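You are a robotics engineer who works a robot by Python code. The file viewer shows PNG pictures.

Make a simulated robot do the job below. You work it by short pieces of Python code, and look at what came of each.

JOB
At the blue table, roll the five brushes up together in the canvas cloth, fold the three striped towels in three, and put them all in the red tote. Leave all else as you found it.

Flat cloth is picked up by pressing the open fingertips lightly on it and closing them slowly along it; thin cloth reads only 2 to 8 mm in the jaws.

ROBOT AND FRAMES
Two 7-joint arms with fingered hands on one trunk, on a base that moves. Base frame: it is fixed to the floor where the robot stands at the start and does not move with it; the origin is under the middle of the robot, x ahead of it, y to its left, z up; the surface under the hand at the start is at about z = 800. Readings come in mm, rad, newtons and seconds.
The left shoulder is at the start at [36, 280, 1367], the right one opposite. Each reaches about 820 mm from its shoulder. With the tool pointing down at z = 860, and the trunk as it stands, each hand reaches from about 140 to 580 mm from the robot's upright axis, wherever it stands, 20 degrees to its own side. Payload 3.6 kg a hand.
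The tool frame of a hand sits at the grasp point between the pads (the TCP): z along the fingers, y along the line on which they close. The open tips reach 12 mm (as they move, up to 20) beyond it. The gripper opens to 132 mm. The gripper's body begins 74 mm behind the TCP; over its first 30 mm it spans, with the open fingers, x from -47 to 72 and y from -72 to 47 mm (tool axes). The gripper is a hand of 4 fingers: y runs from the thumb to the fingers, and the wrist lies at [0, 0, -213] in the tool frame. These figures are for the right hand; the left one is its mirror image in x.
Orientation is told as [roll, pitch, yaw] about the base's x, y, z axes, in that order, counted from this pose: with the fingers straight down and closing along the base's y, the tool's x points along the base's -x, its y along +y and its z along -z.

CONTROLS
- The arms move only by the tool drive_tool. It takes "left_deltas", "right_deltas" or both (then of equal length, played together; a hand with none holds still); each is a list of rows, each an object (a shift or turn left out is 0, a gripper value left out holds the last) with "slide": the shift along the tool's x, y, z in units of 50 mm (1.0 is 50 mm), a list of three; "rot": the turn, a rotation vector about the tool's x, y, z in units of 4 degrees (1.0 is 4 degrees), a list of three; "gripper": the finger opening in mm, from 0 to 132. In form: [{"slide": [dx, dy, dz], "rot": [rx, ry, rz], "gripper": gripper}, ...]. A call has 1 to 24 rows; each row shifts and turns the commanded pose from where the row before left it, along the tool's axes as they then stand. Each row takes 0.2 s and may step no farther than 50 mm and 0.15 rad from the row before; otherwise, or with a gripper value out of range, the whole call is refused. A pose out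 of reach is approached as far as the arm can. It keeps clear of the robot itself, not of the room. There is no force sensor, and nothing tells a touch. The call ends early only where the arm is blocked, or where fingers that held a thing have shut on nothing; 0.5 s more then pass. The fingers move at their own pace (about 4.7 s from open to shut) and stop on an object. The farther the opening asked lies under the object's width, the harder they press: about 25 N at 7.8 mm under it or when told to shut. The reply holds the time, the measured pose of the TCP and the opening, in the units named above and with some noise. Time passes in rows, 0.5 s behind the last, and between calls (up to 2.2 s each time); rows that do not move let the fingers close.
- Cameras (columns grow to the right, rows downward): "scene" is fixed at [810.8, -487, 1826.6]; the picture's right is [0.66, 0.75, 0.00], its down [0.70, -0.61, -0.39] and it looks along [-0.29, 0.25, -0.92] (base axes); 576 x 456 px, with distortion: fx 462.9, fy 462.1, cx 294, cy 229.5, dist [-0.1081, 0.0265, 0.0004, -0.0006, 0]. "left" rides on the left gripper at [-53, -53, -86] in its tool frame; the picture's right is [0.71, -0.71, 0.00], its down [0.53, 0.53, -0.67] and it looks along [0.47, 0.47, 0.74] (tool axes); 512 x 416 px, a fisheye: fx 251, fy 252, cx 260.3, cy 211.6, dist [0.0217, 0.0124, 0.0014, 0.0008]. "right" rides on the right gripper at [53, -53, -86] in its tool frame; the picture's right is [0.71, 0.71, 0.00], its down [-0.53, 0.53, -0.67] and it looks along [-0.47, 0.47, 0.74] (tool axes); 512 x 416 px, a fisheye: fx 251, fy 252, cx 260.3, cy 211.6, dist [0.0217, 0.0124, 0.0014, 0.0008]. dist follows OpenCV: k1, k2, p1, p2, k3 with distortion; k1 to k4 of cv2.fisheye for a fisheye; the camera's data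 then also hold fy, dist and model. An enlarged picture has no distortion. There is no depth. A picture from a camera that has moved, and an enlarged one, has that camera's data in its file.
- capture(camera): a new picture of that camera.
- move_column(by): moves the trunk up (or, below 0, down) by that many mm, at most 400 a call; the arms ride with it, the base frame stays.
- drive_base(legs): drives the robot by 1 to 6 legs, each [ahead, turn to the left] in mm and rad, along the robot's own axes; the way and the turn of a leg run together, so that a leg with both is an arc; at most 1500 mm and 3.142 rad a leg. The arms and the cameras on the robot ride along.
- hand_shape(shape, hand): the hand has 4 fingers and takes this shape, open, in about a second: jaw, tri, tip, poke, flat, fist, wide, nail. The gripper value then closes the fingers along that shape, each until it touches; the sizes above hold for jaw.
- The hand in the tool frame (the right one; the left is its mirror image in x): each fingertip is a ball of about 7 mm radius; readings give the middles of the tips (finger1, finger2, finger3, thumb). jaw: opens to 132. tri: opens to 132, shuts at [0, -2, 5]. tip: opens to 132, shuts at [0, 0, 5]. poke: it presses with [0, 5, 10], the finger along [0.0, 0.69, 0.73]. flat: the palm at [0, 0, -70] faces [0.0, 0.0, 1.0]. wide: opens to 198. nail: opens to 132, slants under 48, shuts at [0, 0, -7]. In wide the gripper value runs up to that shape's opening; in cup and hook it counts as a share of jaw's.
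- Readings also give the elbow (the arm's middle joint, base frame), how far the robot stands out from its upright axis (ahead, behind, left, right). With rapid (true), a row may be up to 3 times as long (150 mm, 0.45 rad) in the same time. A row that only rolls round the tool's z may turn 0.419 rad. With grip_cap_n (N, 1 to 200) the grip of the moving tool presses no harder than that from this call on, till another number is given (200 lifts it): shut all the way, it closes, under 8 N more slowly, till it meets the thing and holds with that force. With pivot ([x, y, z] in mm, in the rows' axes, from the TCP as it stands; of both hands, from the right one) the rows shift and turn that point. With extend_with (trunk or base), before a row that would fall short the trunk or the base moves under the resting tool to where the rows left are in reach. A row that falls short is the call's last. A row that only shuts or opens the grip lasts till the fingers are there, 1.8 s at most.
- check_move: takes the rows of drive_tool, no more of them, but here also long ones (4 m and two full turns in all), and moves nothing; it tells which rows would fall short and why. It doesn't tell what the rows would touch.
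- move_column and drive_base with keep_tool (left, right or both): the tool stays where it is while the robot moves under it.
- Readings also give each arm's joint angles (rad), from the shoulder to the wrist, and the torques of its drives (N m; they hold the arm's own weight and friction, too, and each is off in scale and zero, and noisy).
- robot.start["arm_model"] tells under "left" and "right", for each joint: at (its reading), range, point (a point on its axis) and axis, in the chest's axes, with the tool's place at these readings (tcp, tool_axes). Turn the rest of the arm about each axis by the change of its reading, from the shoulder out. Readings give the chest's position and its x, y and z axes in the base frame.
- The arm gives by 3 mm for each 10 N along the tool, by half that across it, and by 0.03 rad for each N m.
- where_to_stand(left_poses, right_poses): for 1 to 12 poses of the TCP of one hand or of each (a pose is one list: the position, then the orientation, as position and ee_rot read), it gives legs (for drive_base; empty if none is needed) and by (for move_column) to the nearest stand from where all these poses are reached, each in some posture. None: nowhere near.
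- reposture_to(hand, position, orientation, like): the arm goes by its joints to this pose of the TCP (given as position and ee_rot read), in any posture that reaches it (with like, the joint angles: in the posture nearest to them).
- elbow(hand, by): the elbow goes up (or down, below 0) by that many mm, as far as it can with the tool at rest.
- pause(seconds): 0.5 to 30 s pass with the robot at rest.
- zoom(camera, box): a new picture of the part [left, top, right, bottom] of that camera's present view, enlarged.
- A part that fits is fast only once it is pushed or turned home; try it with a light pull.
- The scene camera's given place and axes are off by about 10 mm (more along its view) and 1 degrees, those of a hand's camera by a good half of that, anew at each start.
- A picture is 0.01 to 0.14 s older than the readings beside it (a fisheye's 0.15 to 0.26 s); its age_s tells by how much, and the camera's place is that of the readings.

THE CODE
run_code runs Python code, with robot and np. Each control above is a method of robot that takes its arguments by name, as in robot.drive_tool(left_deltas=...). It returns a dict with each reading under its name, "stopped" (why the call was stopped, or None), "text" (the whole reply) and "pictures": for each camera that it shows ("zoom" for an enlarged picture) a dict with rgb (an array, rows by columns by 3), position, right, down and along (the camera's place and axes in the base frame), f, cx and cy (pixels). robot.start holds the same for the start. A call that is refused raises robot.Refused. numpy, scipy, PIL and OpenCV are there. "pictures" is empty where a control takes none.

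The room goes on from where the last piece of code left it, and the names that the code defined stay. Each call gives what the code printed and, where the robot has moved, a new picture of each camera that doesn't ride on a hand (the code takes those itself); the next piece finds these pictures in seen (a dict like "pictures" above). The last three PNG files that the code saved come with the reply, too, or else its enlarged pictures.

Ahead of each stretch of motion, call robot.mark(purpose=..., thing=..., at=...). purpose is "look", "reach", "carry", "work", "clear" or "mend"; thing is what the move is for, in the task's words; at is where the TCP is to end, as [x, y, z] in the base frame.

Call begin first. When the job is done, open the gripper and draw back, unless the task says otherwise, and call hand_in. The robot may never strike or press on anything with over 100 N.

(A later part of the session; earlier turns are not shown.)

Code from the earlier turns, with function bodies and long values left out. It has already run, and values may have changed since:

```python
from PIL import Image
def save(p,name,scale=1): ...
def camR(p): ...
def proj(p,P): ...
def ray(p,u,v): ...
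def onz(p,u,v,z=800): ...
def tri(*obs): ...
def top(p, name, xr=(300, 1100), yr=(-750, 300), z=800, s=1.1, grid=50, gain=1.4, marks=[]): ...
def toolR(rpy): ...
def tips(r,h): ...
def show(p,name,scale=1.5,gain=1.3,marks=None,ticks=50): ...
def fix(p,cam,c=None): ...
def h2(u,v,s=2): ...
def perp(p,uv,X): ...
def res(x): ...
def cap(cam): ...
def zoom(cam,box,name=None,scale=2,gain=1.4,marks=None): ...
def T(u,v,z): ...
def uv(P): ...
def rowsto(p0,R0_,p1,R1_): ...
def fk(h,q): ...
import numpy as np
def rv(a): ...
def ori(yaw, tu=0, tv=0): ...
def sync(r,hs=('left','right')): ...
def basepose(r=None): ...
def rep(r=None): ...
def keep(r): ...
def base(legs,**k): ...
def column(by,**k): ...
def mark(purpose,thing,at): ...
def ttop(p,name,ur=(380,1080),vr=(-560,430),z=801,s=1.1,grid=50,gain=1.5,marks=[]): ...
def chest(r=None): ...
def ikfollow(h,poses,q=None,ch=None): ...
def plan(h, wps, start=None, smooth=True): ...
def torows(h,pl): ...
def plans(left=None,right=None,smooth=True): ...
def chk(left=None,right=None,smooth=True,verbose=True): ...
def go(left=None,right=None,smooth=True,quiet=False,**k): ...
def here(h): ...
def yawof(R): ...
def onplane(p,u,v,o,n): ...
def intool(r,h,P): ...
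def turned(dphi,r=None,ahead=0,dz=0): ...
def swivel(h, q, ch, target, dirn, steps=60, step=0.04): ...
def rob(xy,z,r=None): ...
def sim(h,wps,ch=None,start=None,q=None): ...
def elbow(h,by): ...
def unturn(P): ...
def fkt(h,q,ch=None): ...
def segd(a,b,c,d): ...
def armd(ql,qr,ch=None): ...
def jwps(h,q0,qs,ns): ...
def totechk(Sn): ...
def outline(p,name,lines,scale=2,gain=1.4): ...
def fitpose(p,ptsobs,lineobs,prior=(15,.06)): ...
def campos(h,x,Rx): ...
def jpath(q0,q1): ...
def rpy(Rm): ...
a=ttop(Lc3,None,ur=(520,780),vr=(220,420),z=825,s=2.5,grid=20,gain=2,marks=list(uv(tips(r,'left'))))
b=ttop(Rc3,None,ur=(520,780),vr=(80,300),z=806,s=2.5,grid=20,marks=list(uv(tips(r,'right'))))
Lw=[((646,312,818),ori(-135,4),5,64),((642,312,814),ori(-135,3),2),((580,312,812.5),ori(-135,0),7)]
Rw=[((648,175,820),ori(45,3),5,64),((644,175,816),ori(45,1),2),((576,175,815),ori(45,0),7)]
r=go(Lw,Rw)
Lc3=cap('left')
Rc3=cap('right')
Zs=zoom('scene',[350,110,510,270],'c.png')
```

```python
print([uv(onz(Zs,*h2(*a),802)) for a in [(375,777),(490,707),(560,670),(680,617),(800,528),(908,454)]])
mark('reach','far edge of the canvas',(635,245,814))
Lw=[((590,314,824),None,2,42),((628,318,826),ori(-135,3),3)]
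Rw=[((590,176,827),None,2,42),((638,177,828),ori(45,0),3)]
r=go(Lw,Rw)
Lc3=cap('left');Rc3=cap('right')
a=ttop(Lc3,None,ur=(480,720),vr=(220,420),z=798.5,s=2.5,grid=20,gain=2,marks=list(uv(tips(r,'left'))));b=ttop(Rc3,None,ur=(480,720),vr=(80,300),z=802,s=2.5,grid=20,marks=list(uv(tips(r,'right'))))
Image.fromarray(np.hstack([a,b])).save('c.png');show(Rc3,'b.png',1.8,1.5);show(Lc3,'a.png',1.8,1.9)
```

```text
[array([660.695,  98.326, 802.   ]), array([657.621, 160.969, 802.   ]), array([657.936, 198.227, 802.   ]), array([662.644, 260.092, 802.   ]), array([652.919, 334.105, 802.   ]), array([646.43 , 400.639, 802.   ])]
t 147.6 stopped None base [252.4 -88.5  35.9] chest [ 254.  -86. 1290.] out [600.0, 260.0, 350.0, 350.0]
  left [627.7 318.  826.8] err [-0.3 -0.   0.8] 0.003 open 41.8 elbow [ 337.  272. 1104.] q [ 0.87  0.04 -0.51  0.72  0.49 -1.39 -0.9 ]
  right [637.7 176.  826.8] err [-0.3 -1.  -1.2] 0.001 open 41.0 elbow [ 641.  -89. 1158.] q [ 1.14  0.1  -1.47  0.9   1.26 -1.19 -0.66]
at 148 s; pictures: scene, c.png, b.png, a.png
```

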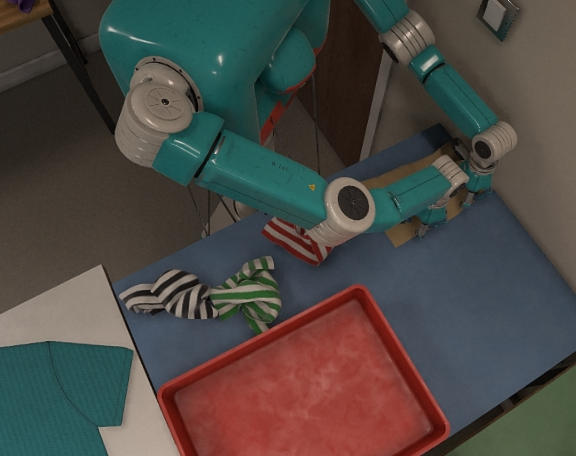

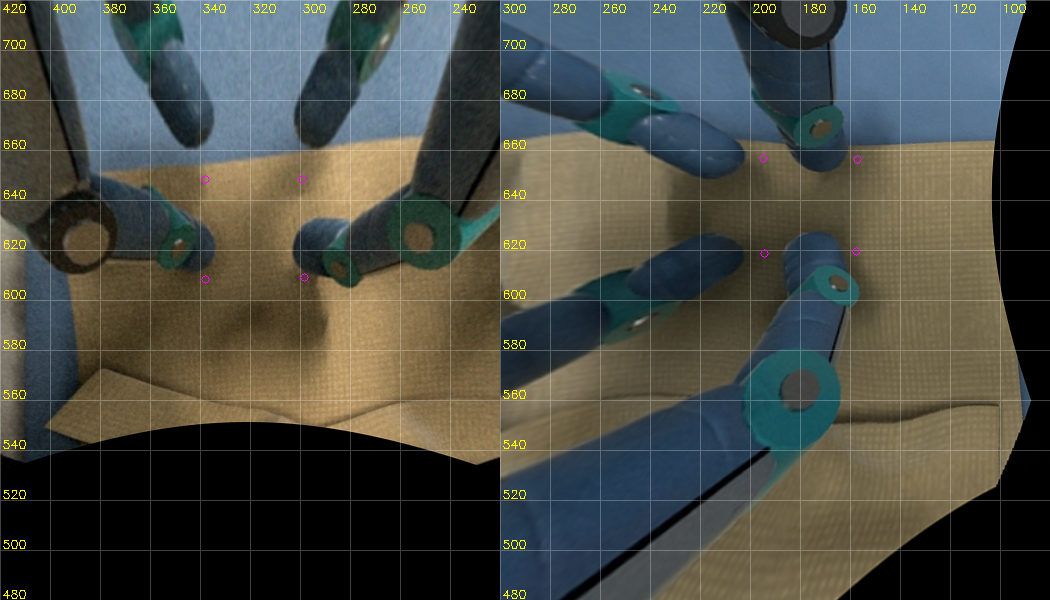

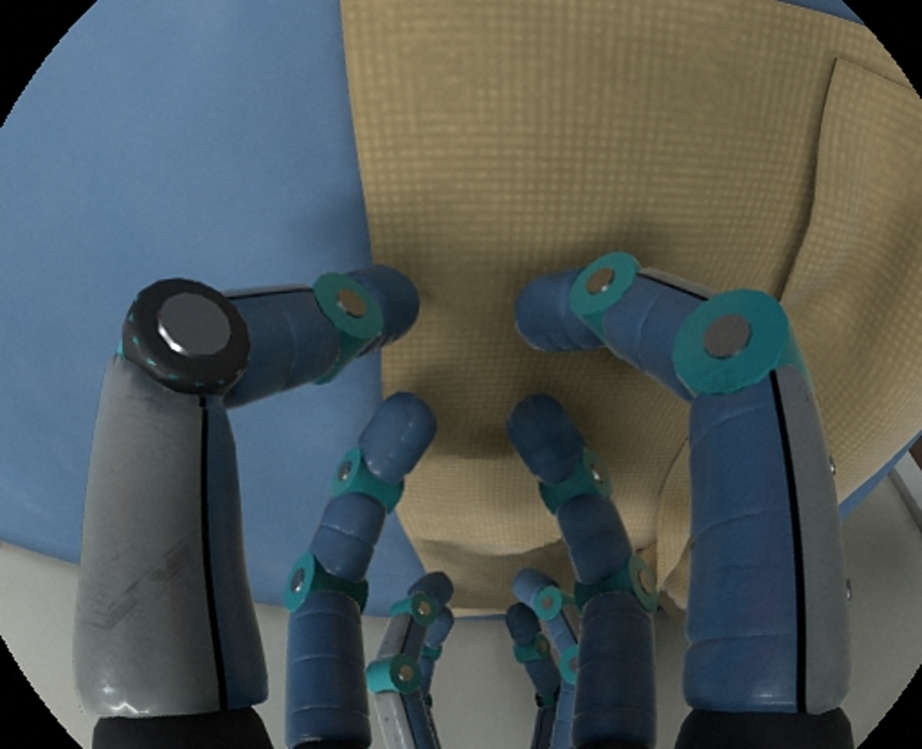

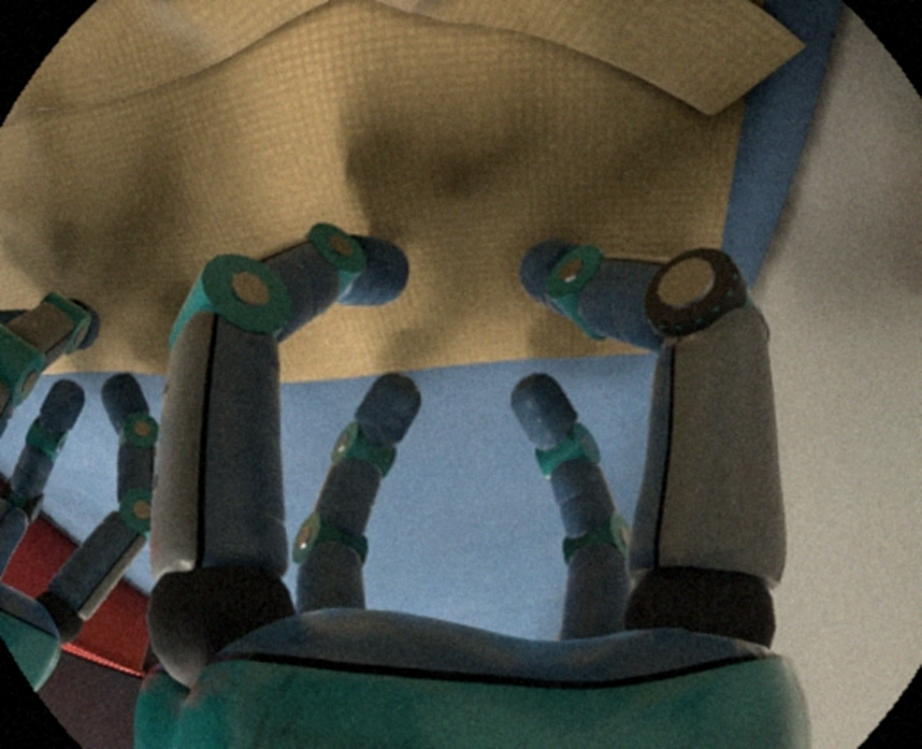

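```python
r=go([((628,318,816),ori(-135,0),2),((628,318,811.5),None,1)],[((635,176,819),None,2),((635,176,814),None,1)])
r=go([((622,309,811.5),None,7,[0]+[None]*6),(None,None,2)],[((629,184,814),None,7,[0]+[None]*6),(None,None,2)],grip_cap_n=7)
print(r['right_fingertips'],r['left_fingertips'])
mark('work','canvas: wrap the far edge over the roll',(470,245,825))
r=go([((612,310,835),None,2),((596,310,858),ori(-135,3),2)],[((617,183,838),None,2),((599,183,861),ori(45,3),2)],grip_cap_n=12)
Lc3=cap('left');Rc3=cap('right')
show(Lc3,'a.png',1.8,1.9);show(Rc3,'b.png',1.8,1.5);Zs=zoom('scene',[350,110,510,270],'c.png');
```

```text
t 148.5 stopped None base [252.4 -88.5  35.9] chest [ 254.  -87. 1290.] out [600.0, 260.0, 350.0, 350.0]
  left [627.9 318.4 813.8] err [-0.1  0.4  2.3] 0.005 open 41.8 elbow [ 362.  258. 1129.] q [ 0.97 -0.02 -0.5   0.46  0.5  -1.3  -0.96]
  right [633.9 175.9 816.1] err [-1.1 -0.1  2.1] 0.003 open 42.7 elbow [ 634.  -87. 1152.] q [ 1.12  0.08 -1.47  0.85  1.25 -1.17 -0.68]
t 150.8 stopped None base [252.4 -88.5  35.9] chest [ 253.  -88. 1290.] out [580.0, 260.0, 350.0, 350.0]
  left [622.6 308.1 815.8] err [ 0.6 -0.9  4.3] 0.004 open 0.0 elbow [ 349.  261. 1112.] q [ 0.91 -0.   -0.52  0.6   0.48 -1.37 -0.91]
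  right [628.3 184.6 817. ] err [-0.7  0.6  3. ] 0.004 open 1.6 elbow [ 624.  -79. 1152.] q [ 1.13  0.04 -1.46  0.8   1.26 -1.17 -0.69]
[[10.9, -0.1, 6.0], [-0.1, 8.9, 3.7], [-10.9, -0.3, 5.1], [-0.4, -7.3, 6.1]] [[-8.5, -0.6, 7.1], [-0.2, 10.4, 7.3], [8.8, 0.3, 6.9], [0.8, -7.7, 7.1]]
t 152.2 stopped None base [252.4 -88.5  35.9] chest [ 255.  -87. 1288.] out [550.0, 260.0, 350.0, 350.0]
  left [595.5 309.1 859.3] err [-0.5 -0.9  1.3] 0.003 open 0.0 elbow [ 294.  288. 1072.] q [ 0.72  0.13 -0.52  1.13  0.48 -1.61 -0.81]
  right [598.7 183.3 859.9] err [-0.3  0.3 -1.1] 0.005 open 1.1 elbow [ 646.  -81. 1177.] q [ 1.22  0.11 -1.51  1.1   1.23 -1.25 -0.44]
at 153 s; pictures: scene, a.png, b.png, c.png
```

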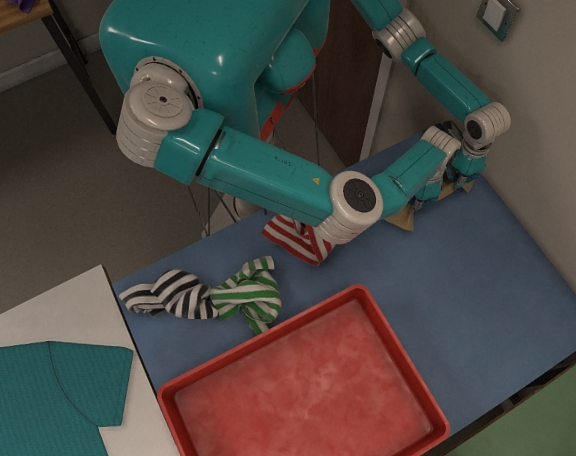

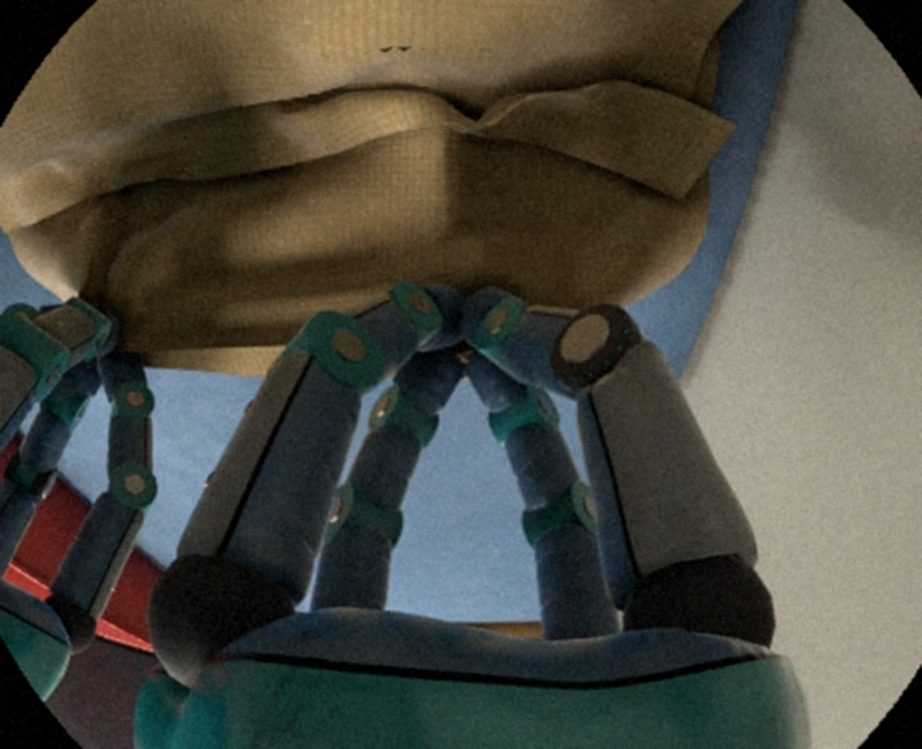

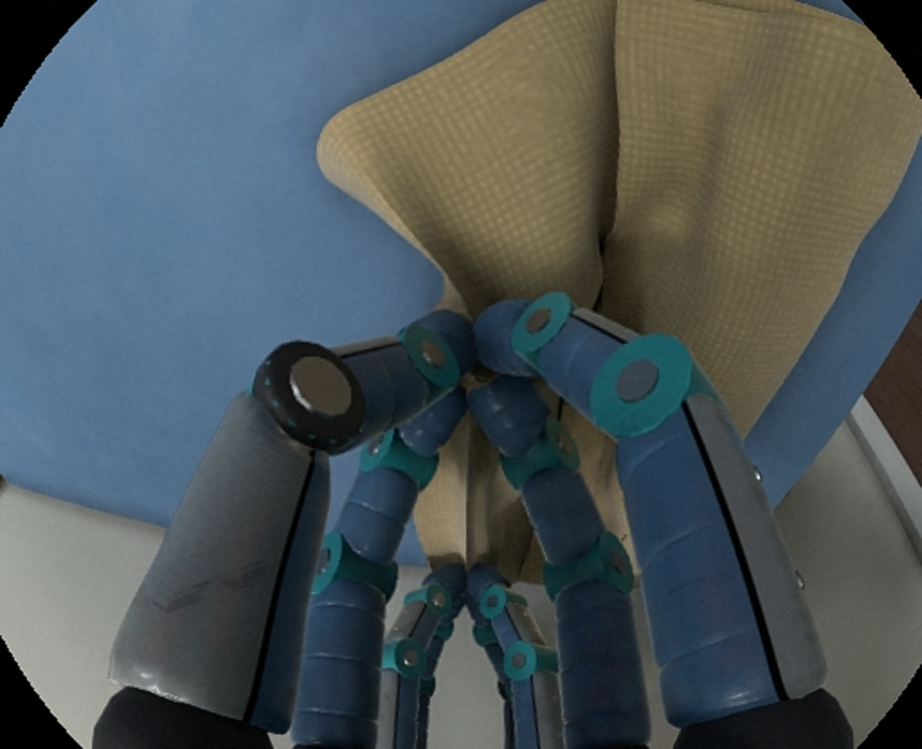

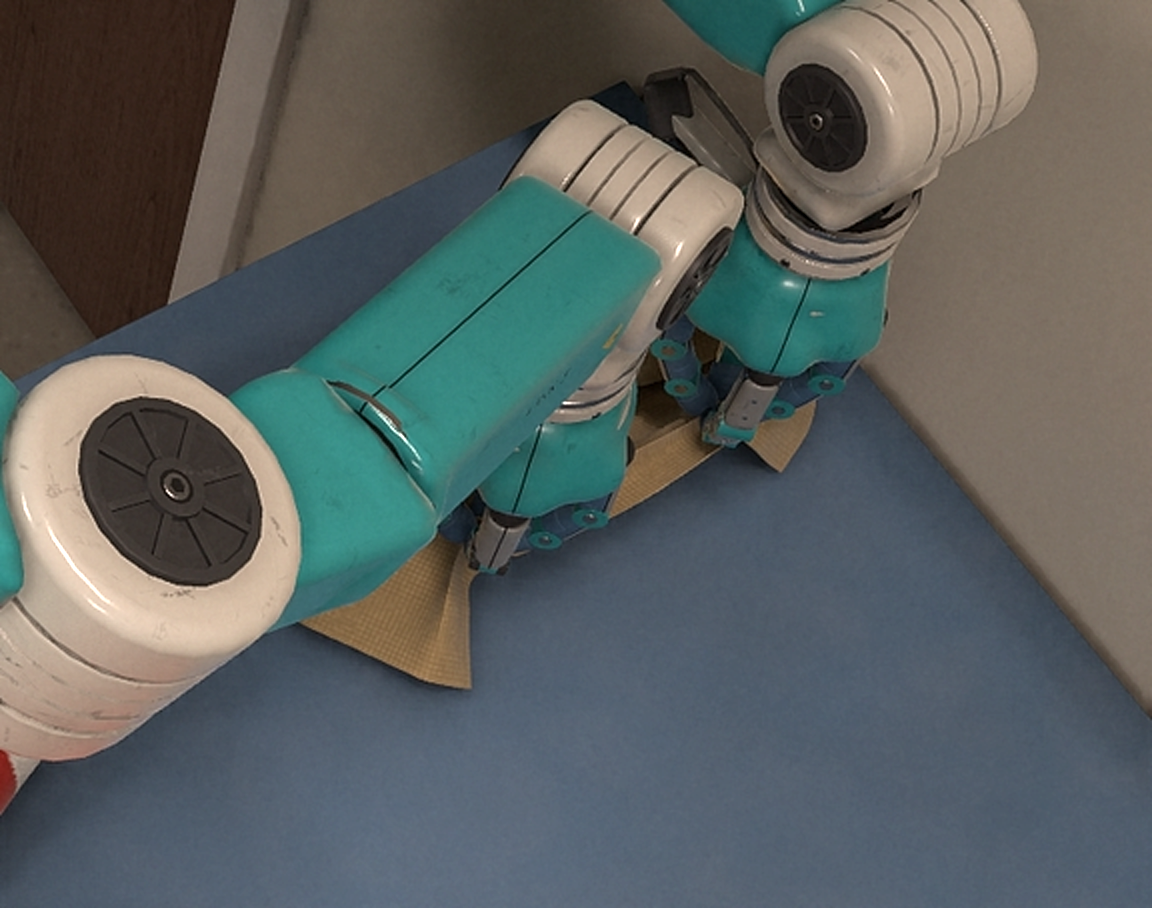

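```python
Lw=[((565,310,884),ori(-135,8),3),((528,310,888),ori(-135,10),3),((498,310,866),ori(-135,8),3),((488,310,854),ori(-135,6),2)]
Rw=[((567,182,887),ori(45,5),3),((528,182,891),ori(45,5),3),((496,182,869),ori(45,4),3),((486,182,857),ori(45,4),2)]
sim('left',Lw);chk(Lw,Rw);r=go(Lw,Rw)
Lc3=cap('left');Rc3=cap('right')
show(Lc3,'a.png',1.8,1.9);show(Rc3,'b.png',1.8,1.5);Zs=zoom('scene',[340,110,490,250],'c.png');
```

```text
left [565 310 884] q [ 0.59  0.21 -0.49  1.44  0.48 -1.68 -0.78] elbow [ 250.  299. 1049.] maxv 299 err 0.0
    left [528 310 888] q [ 0.47  0.28 -0.48  1.64  0.49 -1.71 -0.76] elbow [ 209.  303. 1032.] maxv 303 err 0.0
    left [498 310 866] q [ 0.4   0.31 -0.49  1.68  0.48 -1.71 -0.77] elbow [ 184.  301. 1023.] maxv 303 err 0.0
    left [488 310 854] q [ 0.39  0.32 -0.5   1.66  0.48 -1.71 -0.77] elbow [ 180.  300. 1021.] maxv 300 err 0.1
left rows 11 max step 15.2 rot 0.029 model: q [ 0.39  0.32 -0.5   1.66  0.48 -1.71 -0.77] elbow [ 180.  300. 1021.] max v 303 min z 1021 err 0.1
right rows 11 max step 15.3 rot 0.012 model: q [ 1.21 -0.05 -1.57  1.21  1.15 -1.31 -0.15] elbow [ 606.  -56. 1165.] max v -56 min z 1165 err 0.0
['every row is in reach']
t 158.6 stopped None base [252.4 -88.5  35.9] chest [ 255.  -87. 1289.] out [460.0, 260.0, 430.0, 360.0]
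  left [487.2 308.8 855.1] err [-0.8 -1.2  1.1] 0.008 open 0.0 elbow [ 178.  301. 1022.] q [ 0.39  0.32 -0.51  1.67  0.49 -1.71 -0.77]
  right [486.6 182.5 856.8] err [ 0.6  0.5 -0.2] 0.007 open 1.1 elbow [ 606.  -55. 1167.] q [ 1.21 -0.04 -1.57  1.22  1.14 -1.31 -0.14]
at 160 s; pictures: scene, a.png, b.png, c.png
```

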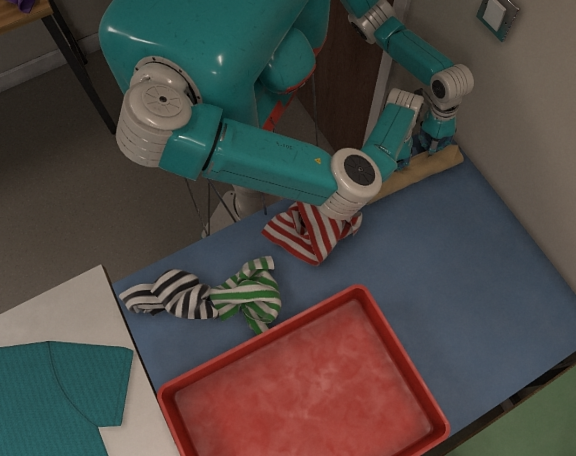

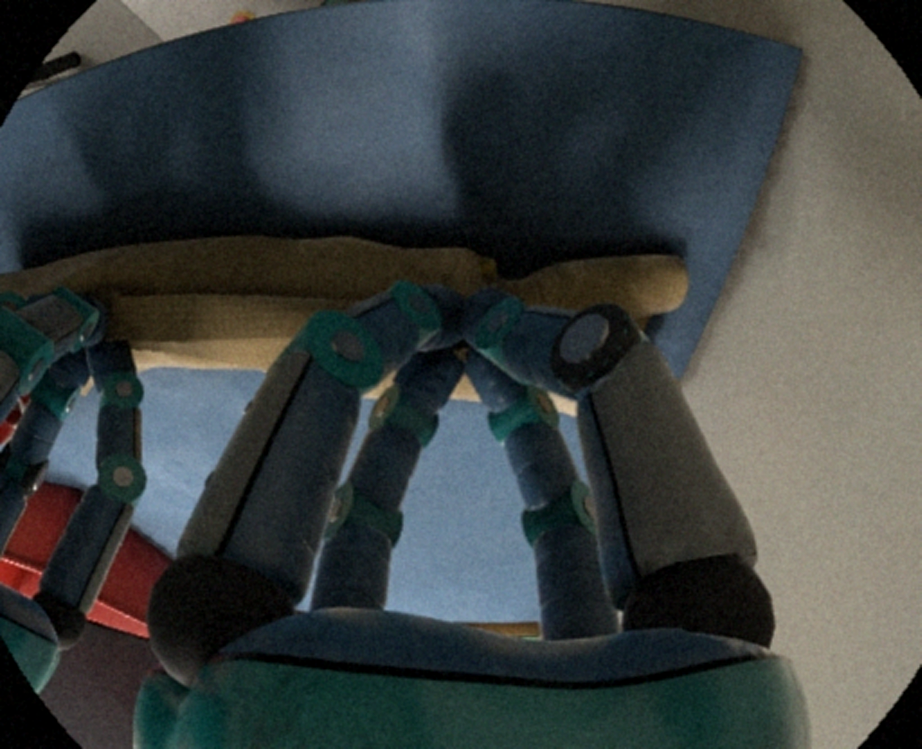

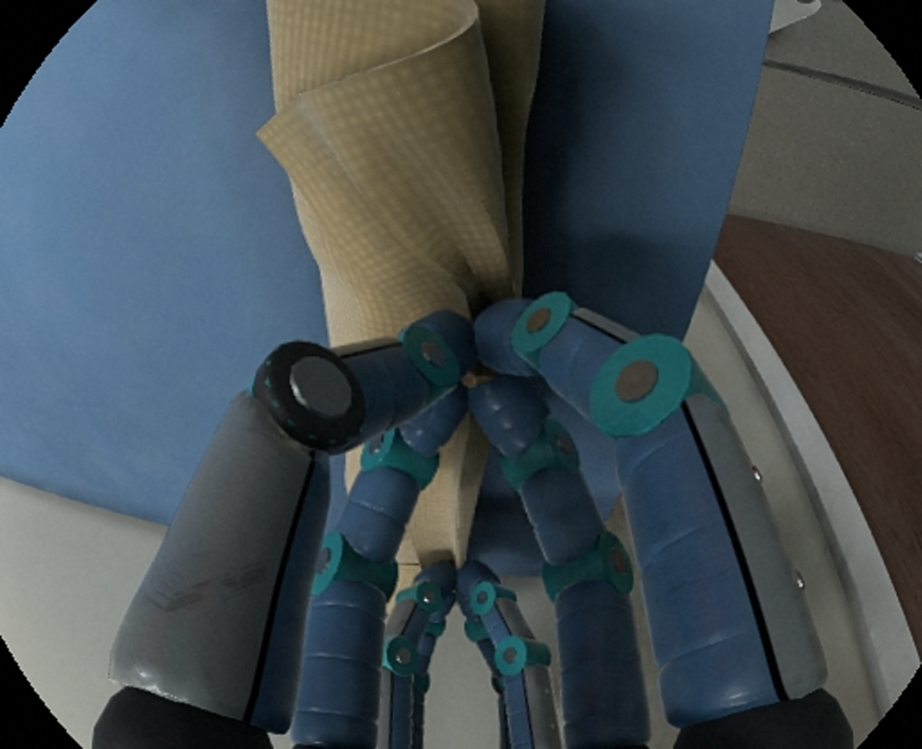

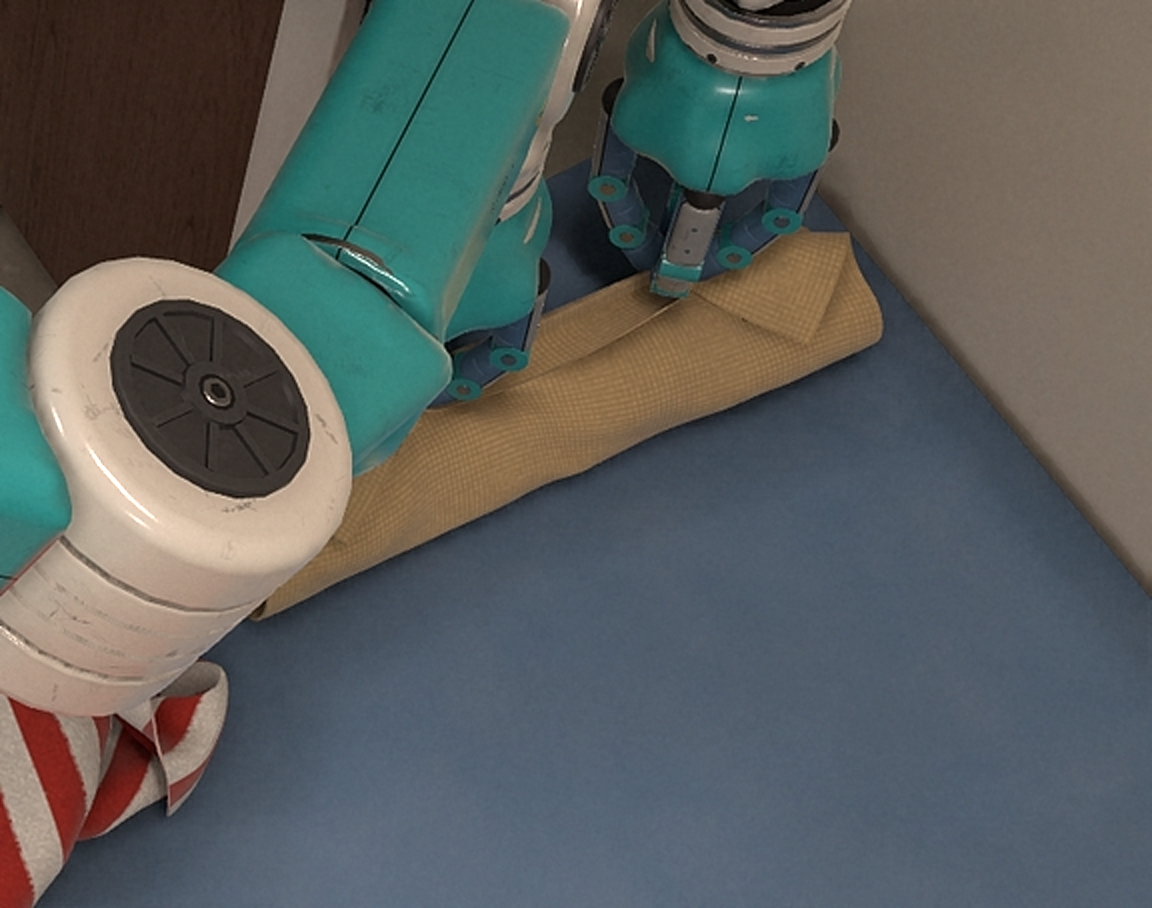

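```python
print([uv(onz(Lc3,*h2(*a,1.8),806)) for a in [(100,252),(250,238),(400,246),(600,257)]],[uv(onz(Rc3,*h2(*a,1.8),806)) for a in [(543,10),(527,150),(522,280)]])
Lw=[((476,310,848),ori(-135,5),2),((470,310,842),ori(-135,4),1)]
Rw=[((474,181,851),ori(45,3),2),((468,181,845),ori(45,2),1)]
L2=[((462,312,838),ori(-135,3),2,30),((454,313,828),None,2),((448,314,817),ori(-135,1),2),((440,314,815),ori(-135,0),2)]
R2=[((460,178,841),ori(45,1),2,30),((452,176,831),None,2),((446,174,820),ori(45,0),2),((438,173,818),None,2)]
sim('left',Lw+L2);chk(Lw+L2,Rw+R2)
r=go(Lw,Rw)
Lc3=cap('left');Rc3=cap('right')
show(Lc3,'a.png',1.8,1.9);show(Rc3,'b.png',1.8,1.5);Zs=zoom('scene',[340,110,490,250],'c.png');
```

```text
[array([476.628, 166.309, 806.   ]), array([479.376, 236.535, 806.   ]), array([485.94 , 288.054, 806.   ]), array([489.146, 353.674, 806.   ])] [array([474.219, 109.5  , 806.   ]), array([476.156, 145.839, 806.   ]), array([474.843, 185.56 , 806.   ])]
    left [476 310 848] q [ 0.36  0.34 -0.51  1.67  0.48 -1.71 -0.77] elbow [ 171.  301. 1021.] maxv 301 err 0.1
    left [470 310 842] q [ 0.36  0.34 -0.52  1.67  0.48 -1.71 -0.77] elbow [ 168.  300. 1020.] maxv 300 err 0.0
    left [462 312 838] q [ 0.35  0.35 -0.52  1.67  0.48 -1.72 -0.78] elbow [ 163.  301. 1019.] maxv 301 err 0.0
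    left [454 313 828] q [ 0.32  0.36 -0.52  1.67  0.47 -1.69 -0.79] elbow [ 155.  299. 1017.] maxv 300 err 0.1
    left [448 314 817] q [ 0.32  0.36 -0.53  1.63  0.47 -1.69 -0.79] elbow [ 156.  299. 1017.] maxv 299 err 0.1
    left [440 314 815] q [ 0.31  0.36 -0.54  1.64  0.47 -1.7  -0.79] elbow [ 151.  299. 1016.] maxv 299 err 0.0
left rows 11 max step 8.5 rot 0.017 model: q [ 0.31  0.36 -0.54  1.64  0.47 -1.7  -0.79] elbow [ 151.  299. 1016.] max v 301 min z 1016 err 0.1
right rows 11 max step 8.5 rot 0.017 model: q [ 1.11 -0.13 -1.62  1.14  1.12 -1.23 -0.14] elbow [ 578.  -56. 1138.] max v -55 min z 1138 err 0.1
['every row is in reach']
t 163.4 stopped None base [252.4 -88.5  35.9] chest [ 254.  -87. 1289.] out [450.0, 260.0, 440.0, 360.0]
  left [469.3 308.3 844. ] err [-0.7 -1.7  2. ] 0.004 open 0.0 elbow [ 167.  301. 1019.] q [ 0.35  0.34 -0.52  1.69  0.48 -1.72 -0.77]
  right [466.5 181.8 845.8] err [-1.5  0.8  0.8] 0.006 open 1.1 elbow [ 596.  -54. 1157.] q [ 1.18 -0.08 -1.57  1.19  1.14 -1.28 -0.14]
at 165 s; pictures: scene, a.png, b.png, c.png
```

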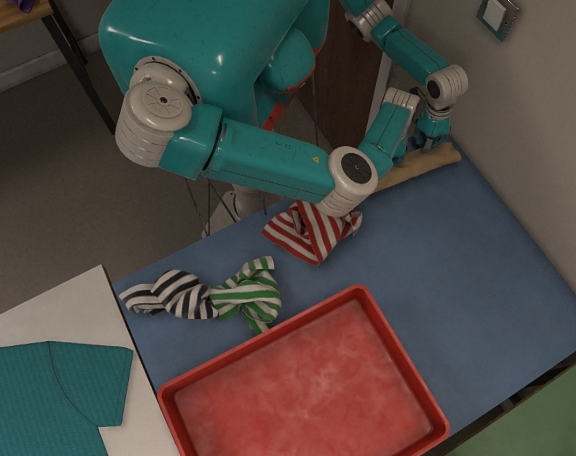

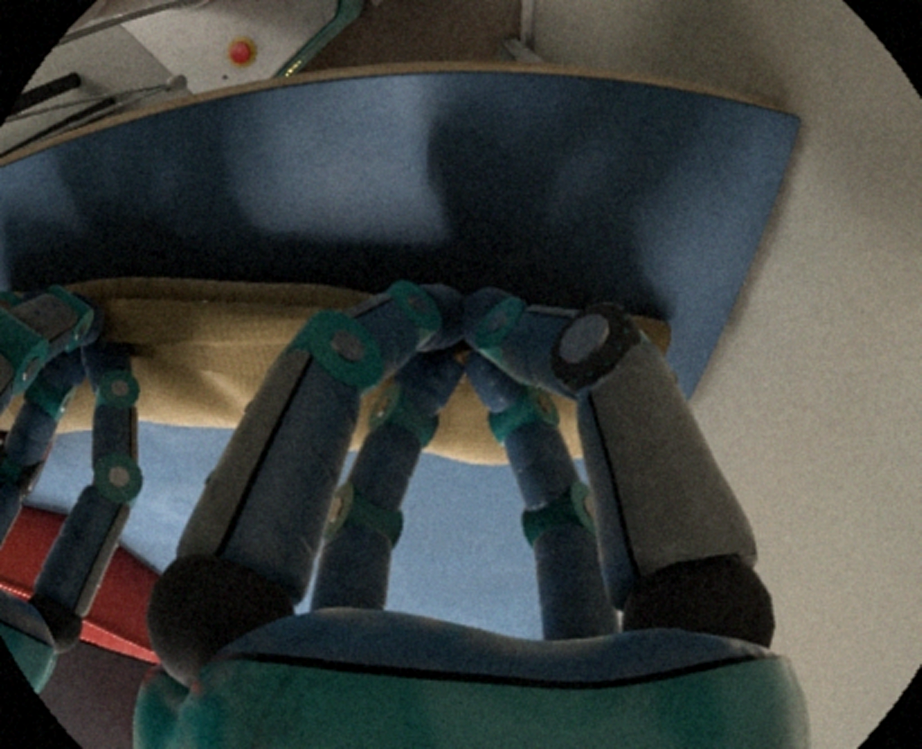

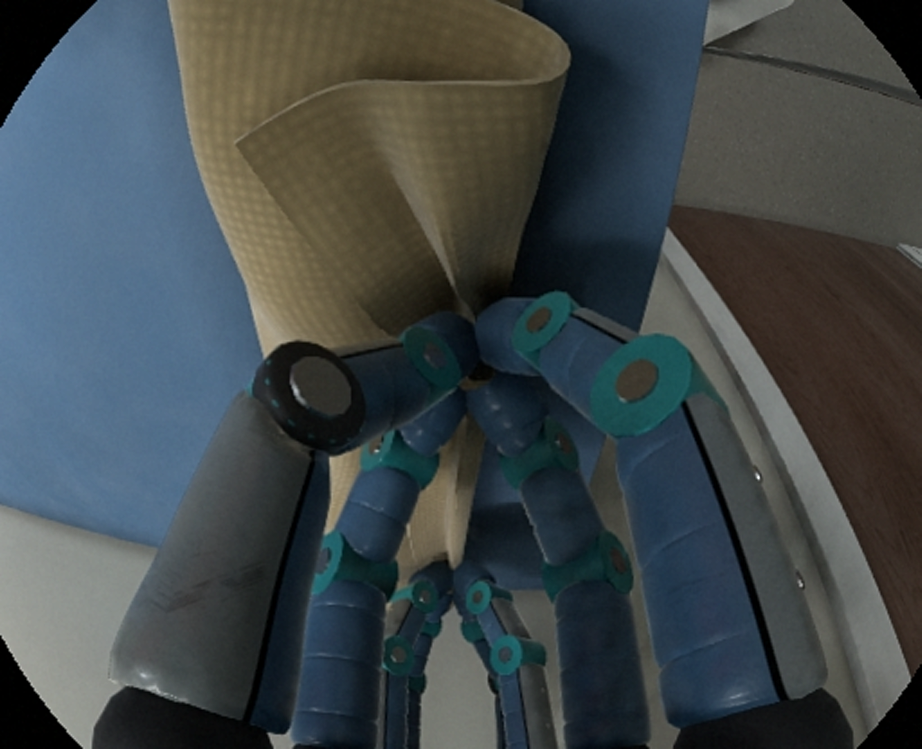

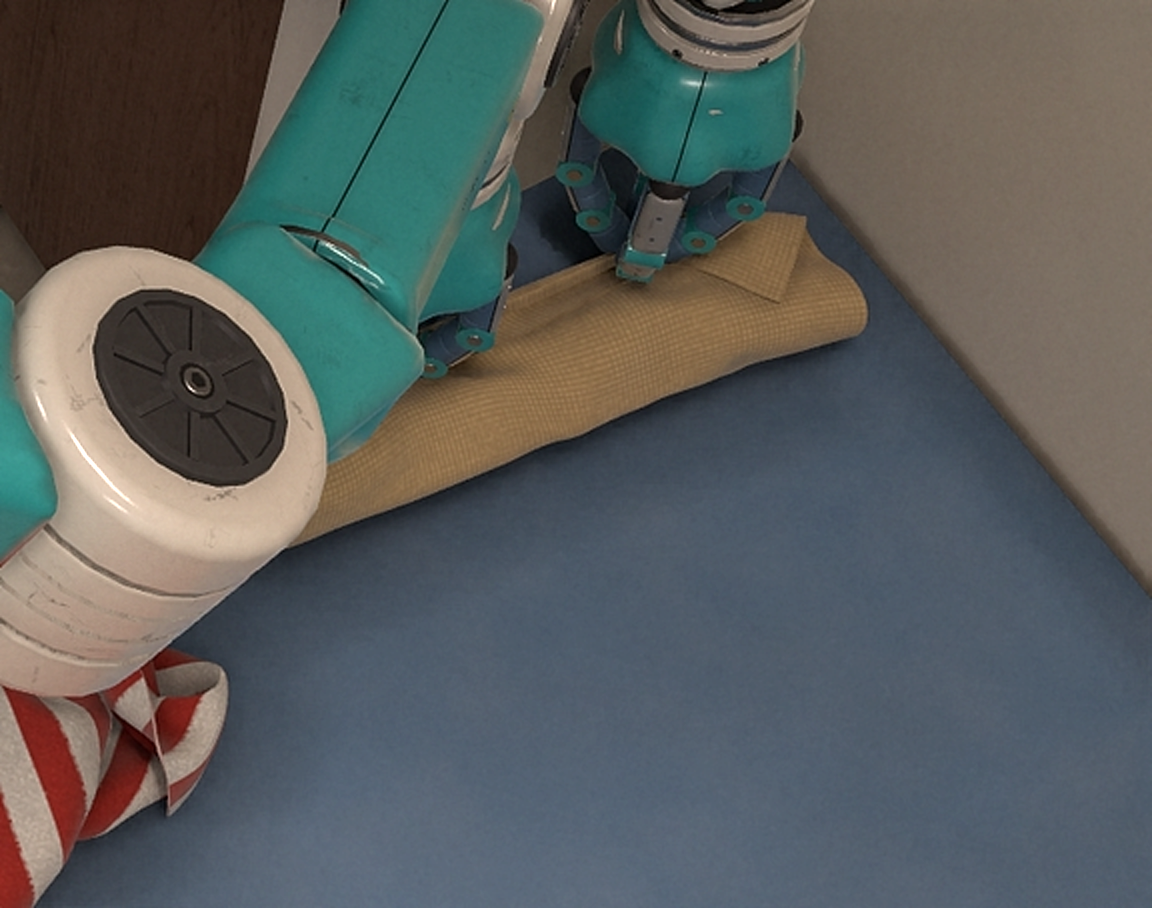

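```python
L2=[((460,311,844),ori(-135,3),2,30),((450,313,837),None,2),((443,314,826),ori(-135,1),2),((437,315,816),ori(-135,0),2)]
R2=[((458,179,846),ori(45,1),2,30),((448,176,839),None,2),((440,173,828),ori(45,0),2),((434,171,819),None,2)]
r=go(L2,R2)
Lc3=cap('left');Rc3=cap('right')
show(Lc3,'a.png',1.8,1.9);show(Rc3,'b.png',1.8,1.5);Zs=zoom('scene',[340,110,490,250],'c.png');
```

```text
t 167.8 stopped None base [252.4 -88.5  35.9] chest [ 254.  -87. 1289.] out [440.0, 260.0, 450.0, 360.0]
  left [436.3 315.2 817.2] err [-0.7  0.2  1.2] 0.007 open 30.8 elbow [ 147.  301. 1016.] q [ 0.3   0.38 -0.53  1.67  0.48 -1.71 -0.78]
  right [433.4 170.6 817.8] err [-0.6 -0.4 -1.2] 0.005 open 30.2 elbow [ 578.  -57. 1137.] q [ 1.11 -0.13 -1.61  1.16  1.1  -1.25 -0.12]
at 168 s; pictures: scene, a.png, b.png, c.png
```

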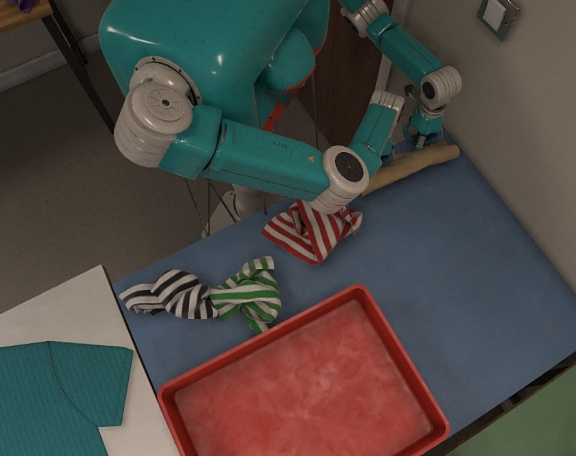

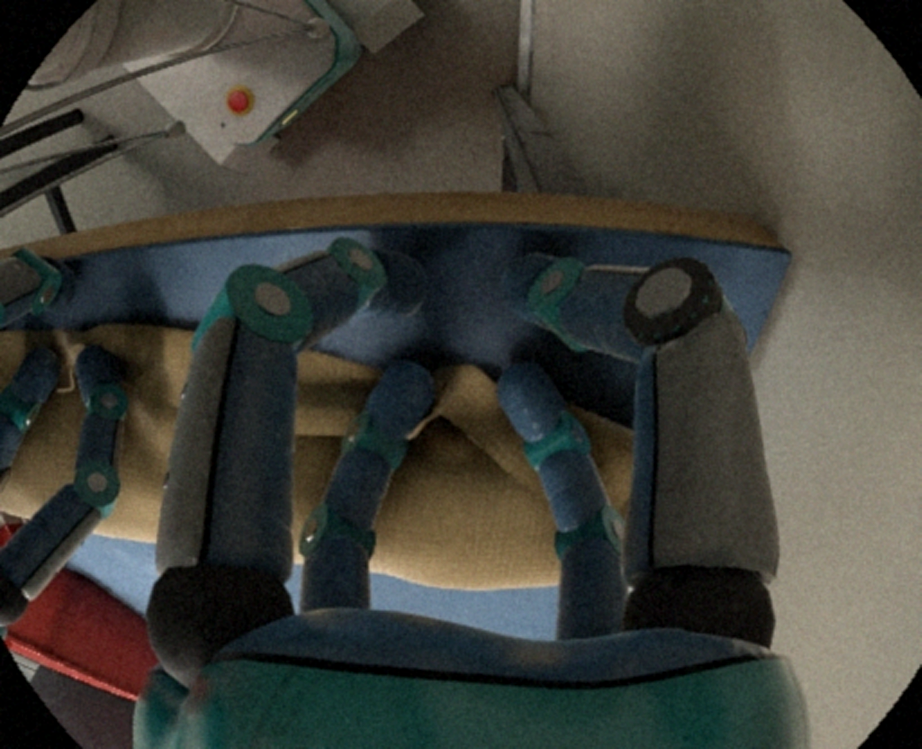

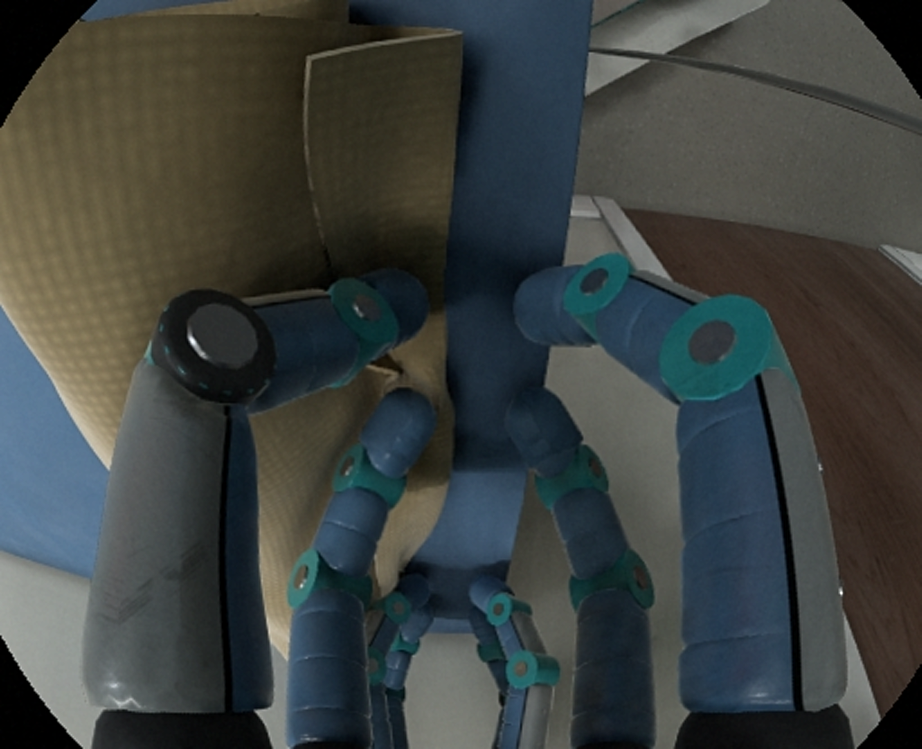

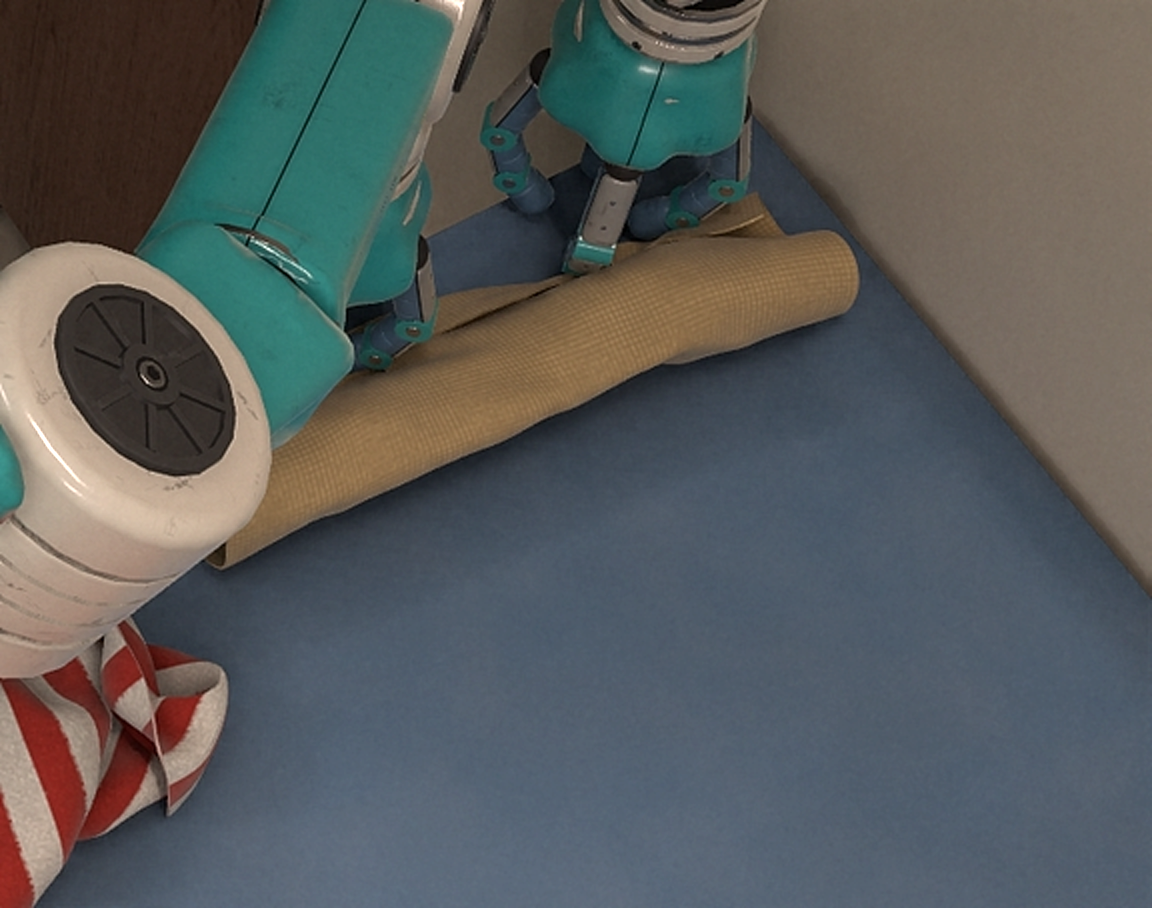

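```python
mark('reach','canvas roll',(497,247,822))
Lw=[((432,314,835),None,2,104),((440,305,868),ori(-125,8),3),((475,268,875),ori(-80,7),5),((495,250,862),ori(-45,3),5)]
Rw=[((430,168,838),None,2,44),((450,110,900),ori(40,5),4),((560,-40,950),ori(10,10),6),((600,-100,960),ori(0,10),3)]
sim('left',Lw);sim('right',Rw);chk(Lw,Rw)
r=go(Lw,Rw,rapid=True)
Lc3=cap('left');show(Lc3,'a.png',1.8,1.9);Zs=zoom('scene',[340,110,490,250],'b.png')
ttop(Zs,'c.png',ur=(400,600),vr=(60,430),z=815,s=3,grid=20);
```

```text
left [432 314 835] q [ 0.3   0.39 -0.52  1.73  0.49 -1.77 -0.77] elbow [ 144.  304. 1017.] maxv 304 err 0.0
    left [440 305 868] q [ 0.24  0.37 -0.45  1.89  0.46 -1.77 -0.62] elbow [ 130.  290. 1009.] maxv 301 err 0.0
    left [475 268 875] q [ 0.23  0.07 -0.35  1.82  0.18 -1.88  0.02] elbow [180. 219. 993.] maxv 278 err 0.0
    left [495 250 862] q [ 0.25 -0.13 -0.25  1.68 -0.04 -1.89  0.49] elbow [217. 170. 998.] maxv 208 err 0.0
    right [430 168 838] q [ 1.13 -0.1  -1.59  1.24  1.12 -1.28 -0.08] elbow [ 586.  -57. 1145.] maxv -57 err 0.0
    right [450 110 900] q [ 1.21  0.09 -1.57  1.68  1.08 -1.47  0.24] elbow [ 641.  -79. 1174.] maxv -58 err 0.0
    right [560 -40 950] q [ 1.13  0.67 -1.53  2.31  0.98 -1.61  0.78] elbow [ 739. -227. 1203.] maxv -93 err 0.0
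    right [ 600 -100  960] q [ 1.07  0.95 -1.51  2.45  0.94 -1.55  0.83] elbow [ 752. -312. 1227.] maxv -256 err 0.0
left rows 15 max step 13.8 rot 0.157 model: q [ 0.25 -0.13 -0.25  1.68 -0.04 -1.89  0.49] elbow [217. 170. 998.] max v 304 min z 993 err 0.0
right rows 15 max step 36.2 rot 0.088 model: q [ 1.07  0.95 -1.51  2.45  0.94 -1.55  0.83] elbow [ 752. -312. 1227.] max v -57 min z 1140 err 0.0
['every row is in reach']
t 171.5 stopped None base [252.4 -88.5  35.9] chest [ 254.  -86. 1288.] out [470.0, 260.0, 350.0, 540.0]
  left [494.8 251.  862.7] err [-0.2  1.   0.7] 0.006 open 102.2 elbow [217. 169. 997.] q [ 0.25 -0.13 -0.25  1.69 -0.04 -1.9   0.49]
  right [ 599.1 -100.1  959.3] err [-0.9 -0.1 -0.7] 0.006 open 43.7 elbow [ 753. -310. 1228.] q [ 1.07  0.95 -1.52  2.46  0.94 -1.55  0.84]
at 172 s; pictures: scene, a.png, b.png, c.png
```

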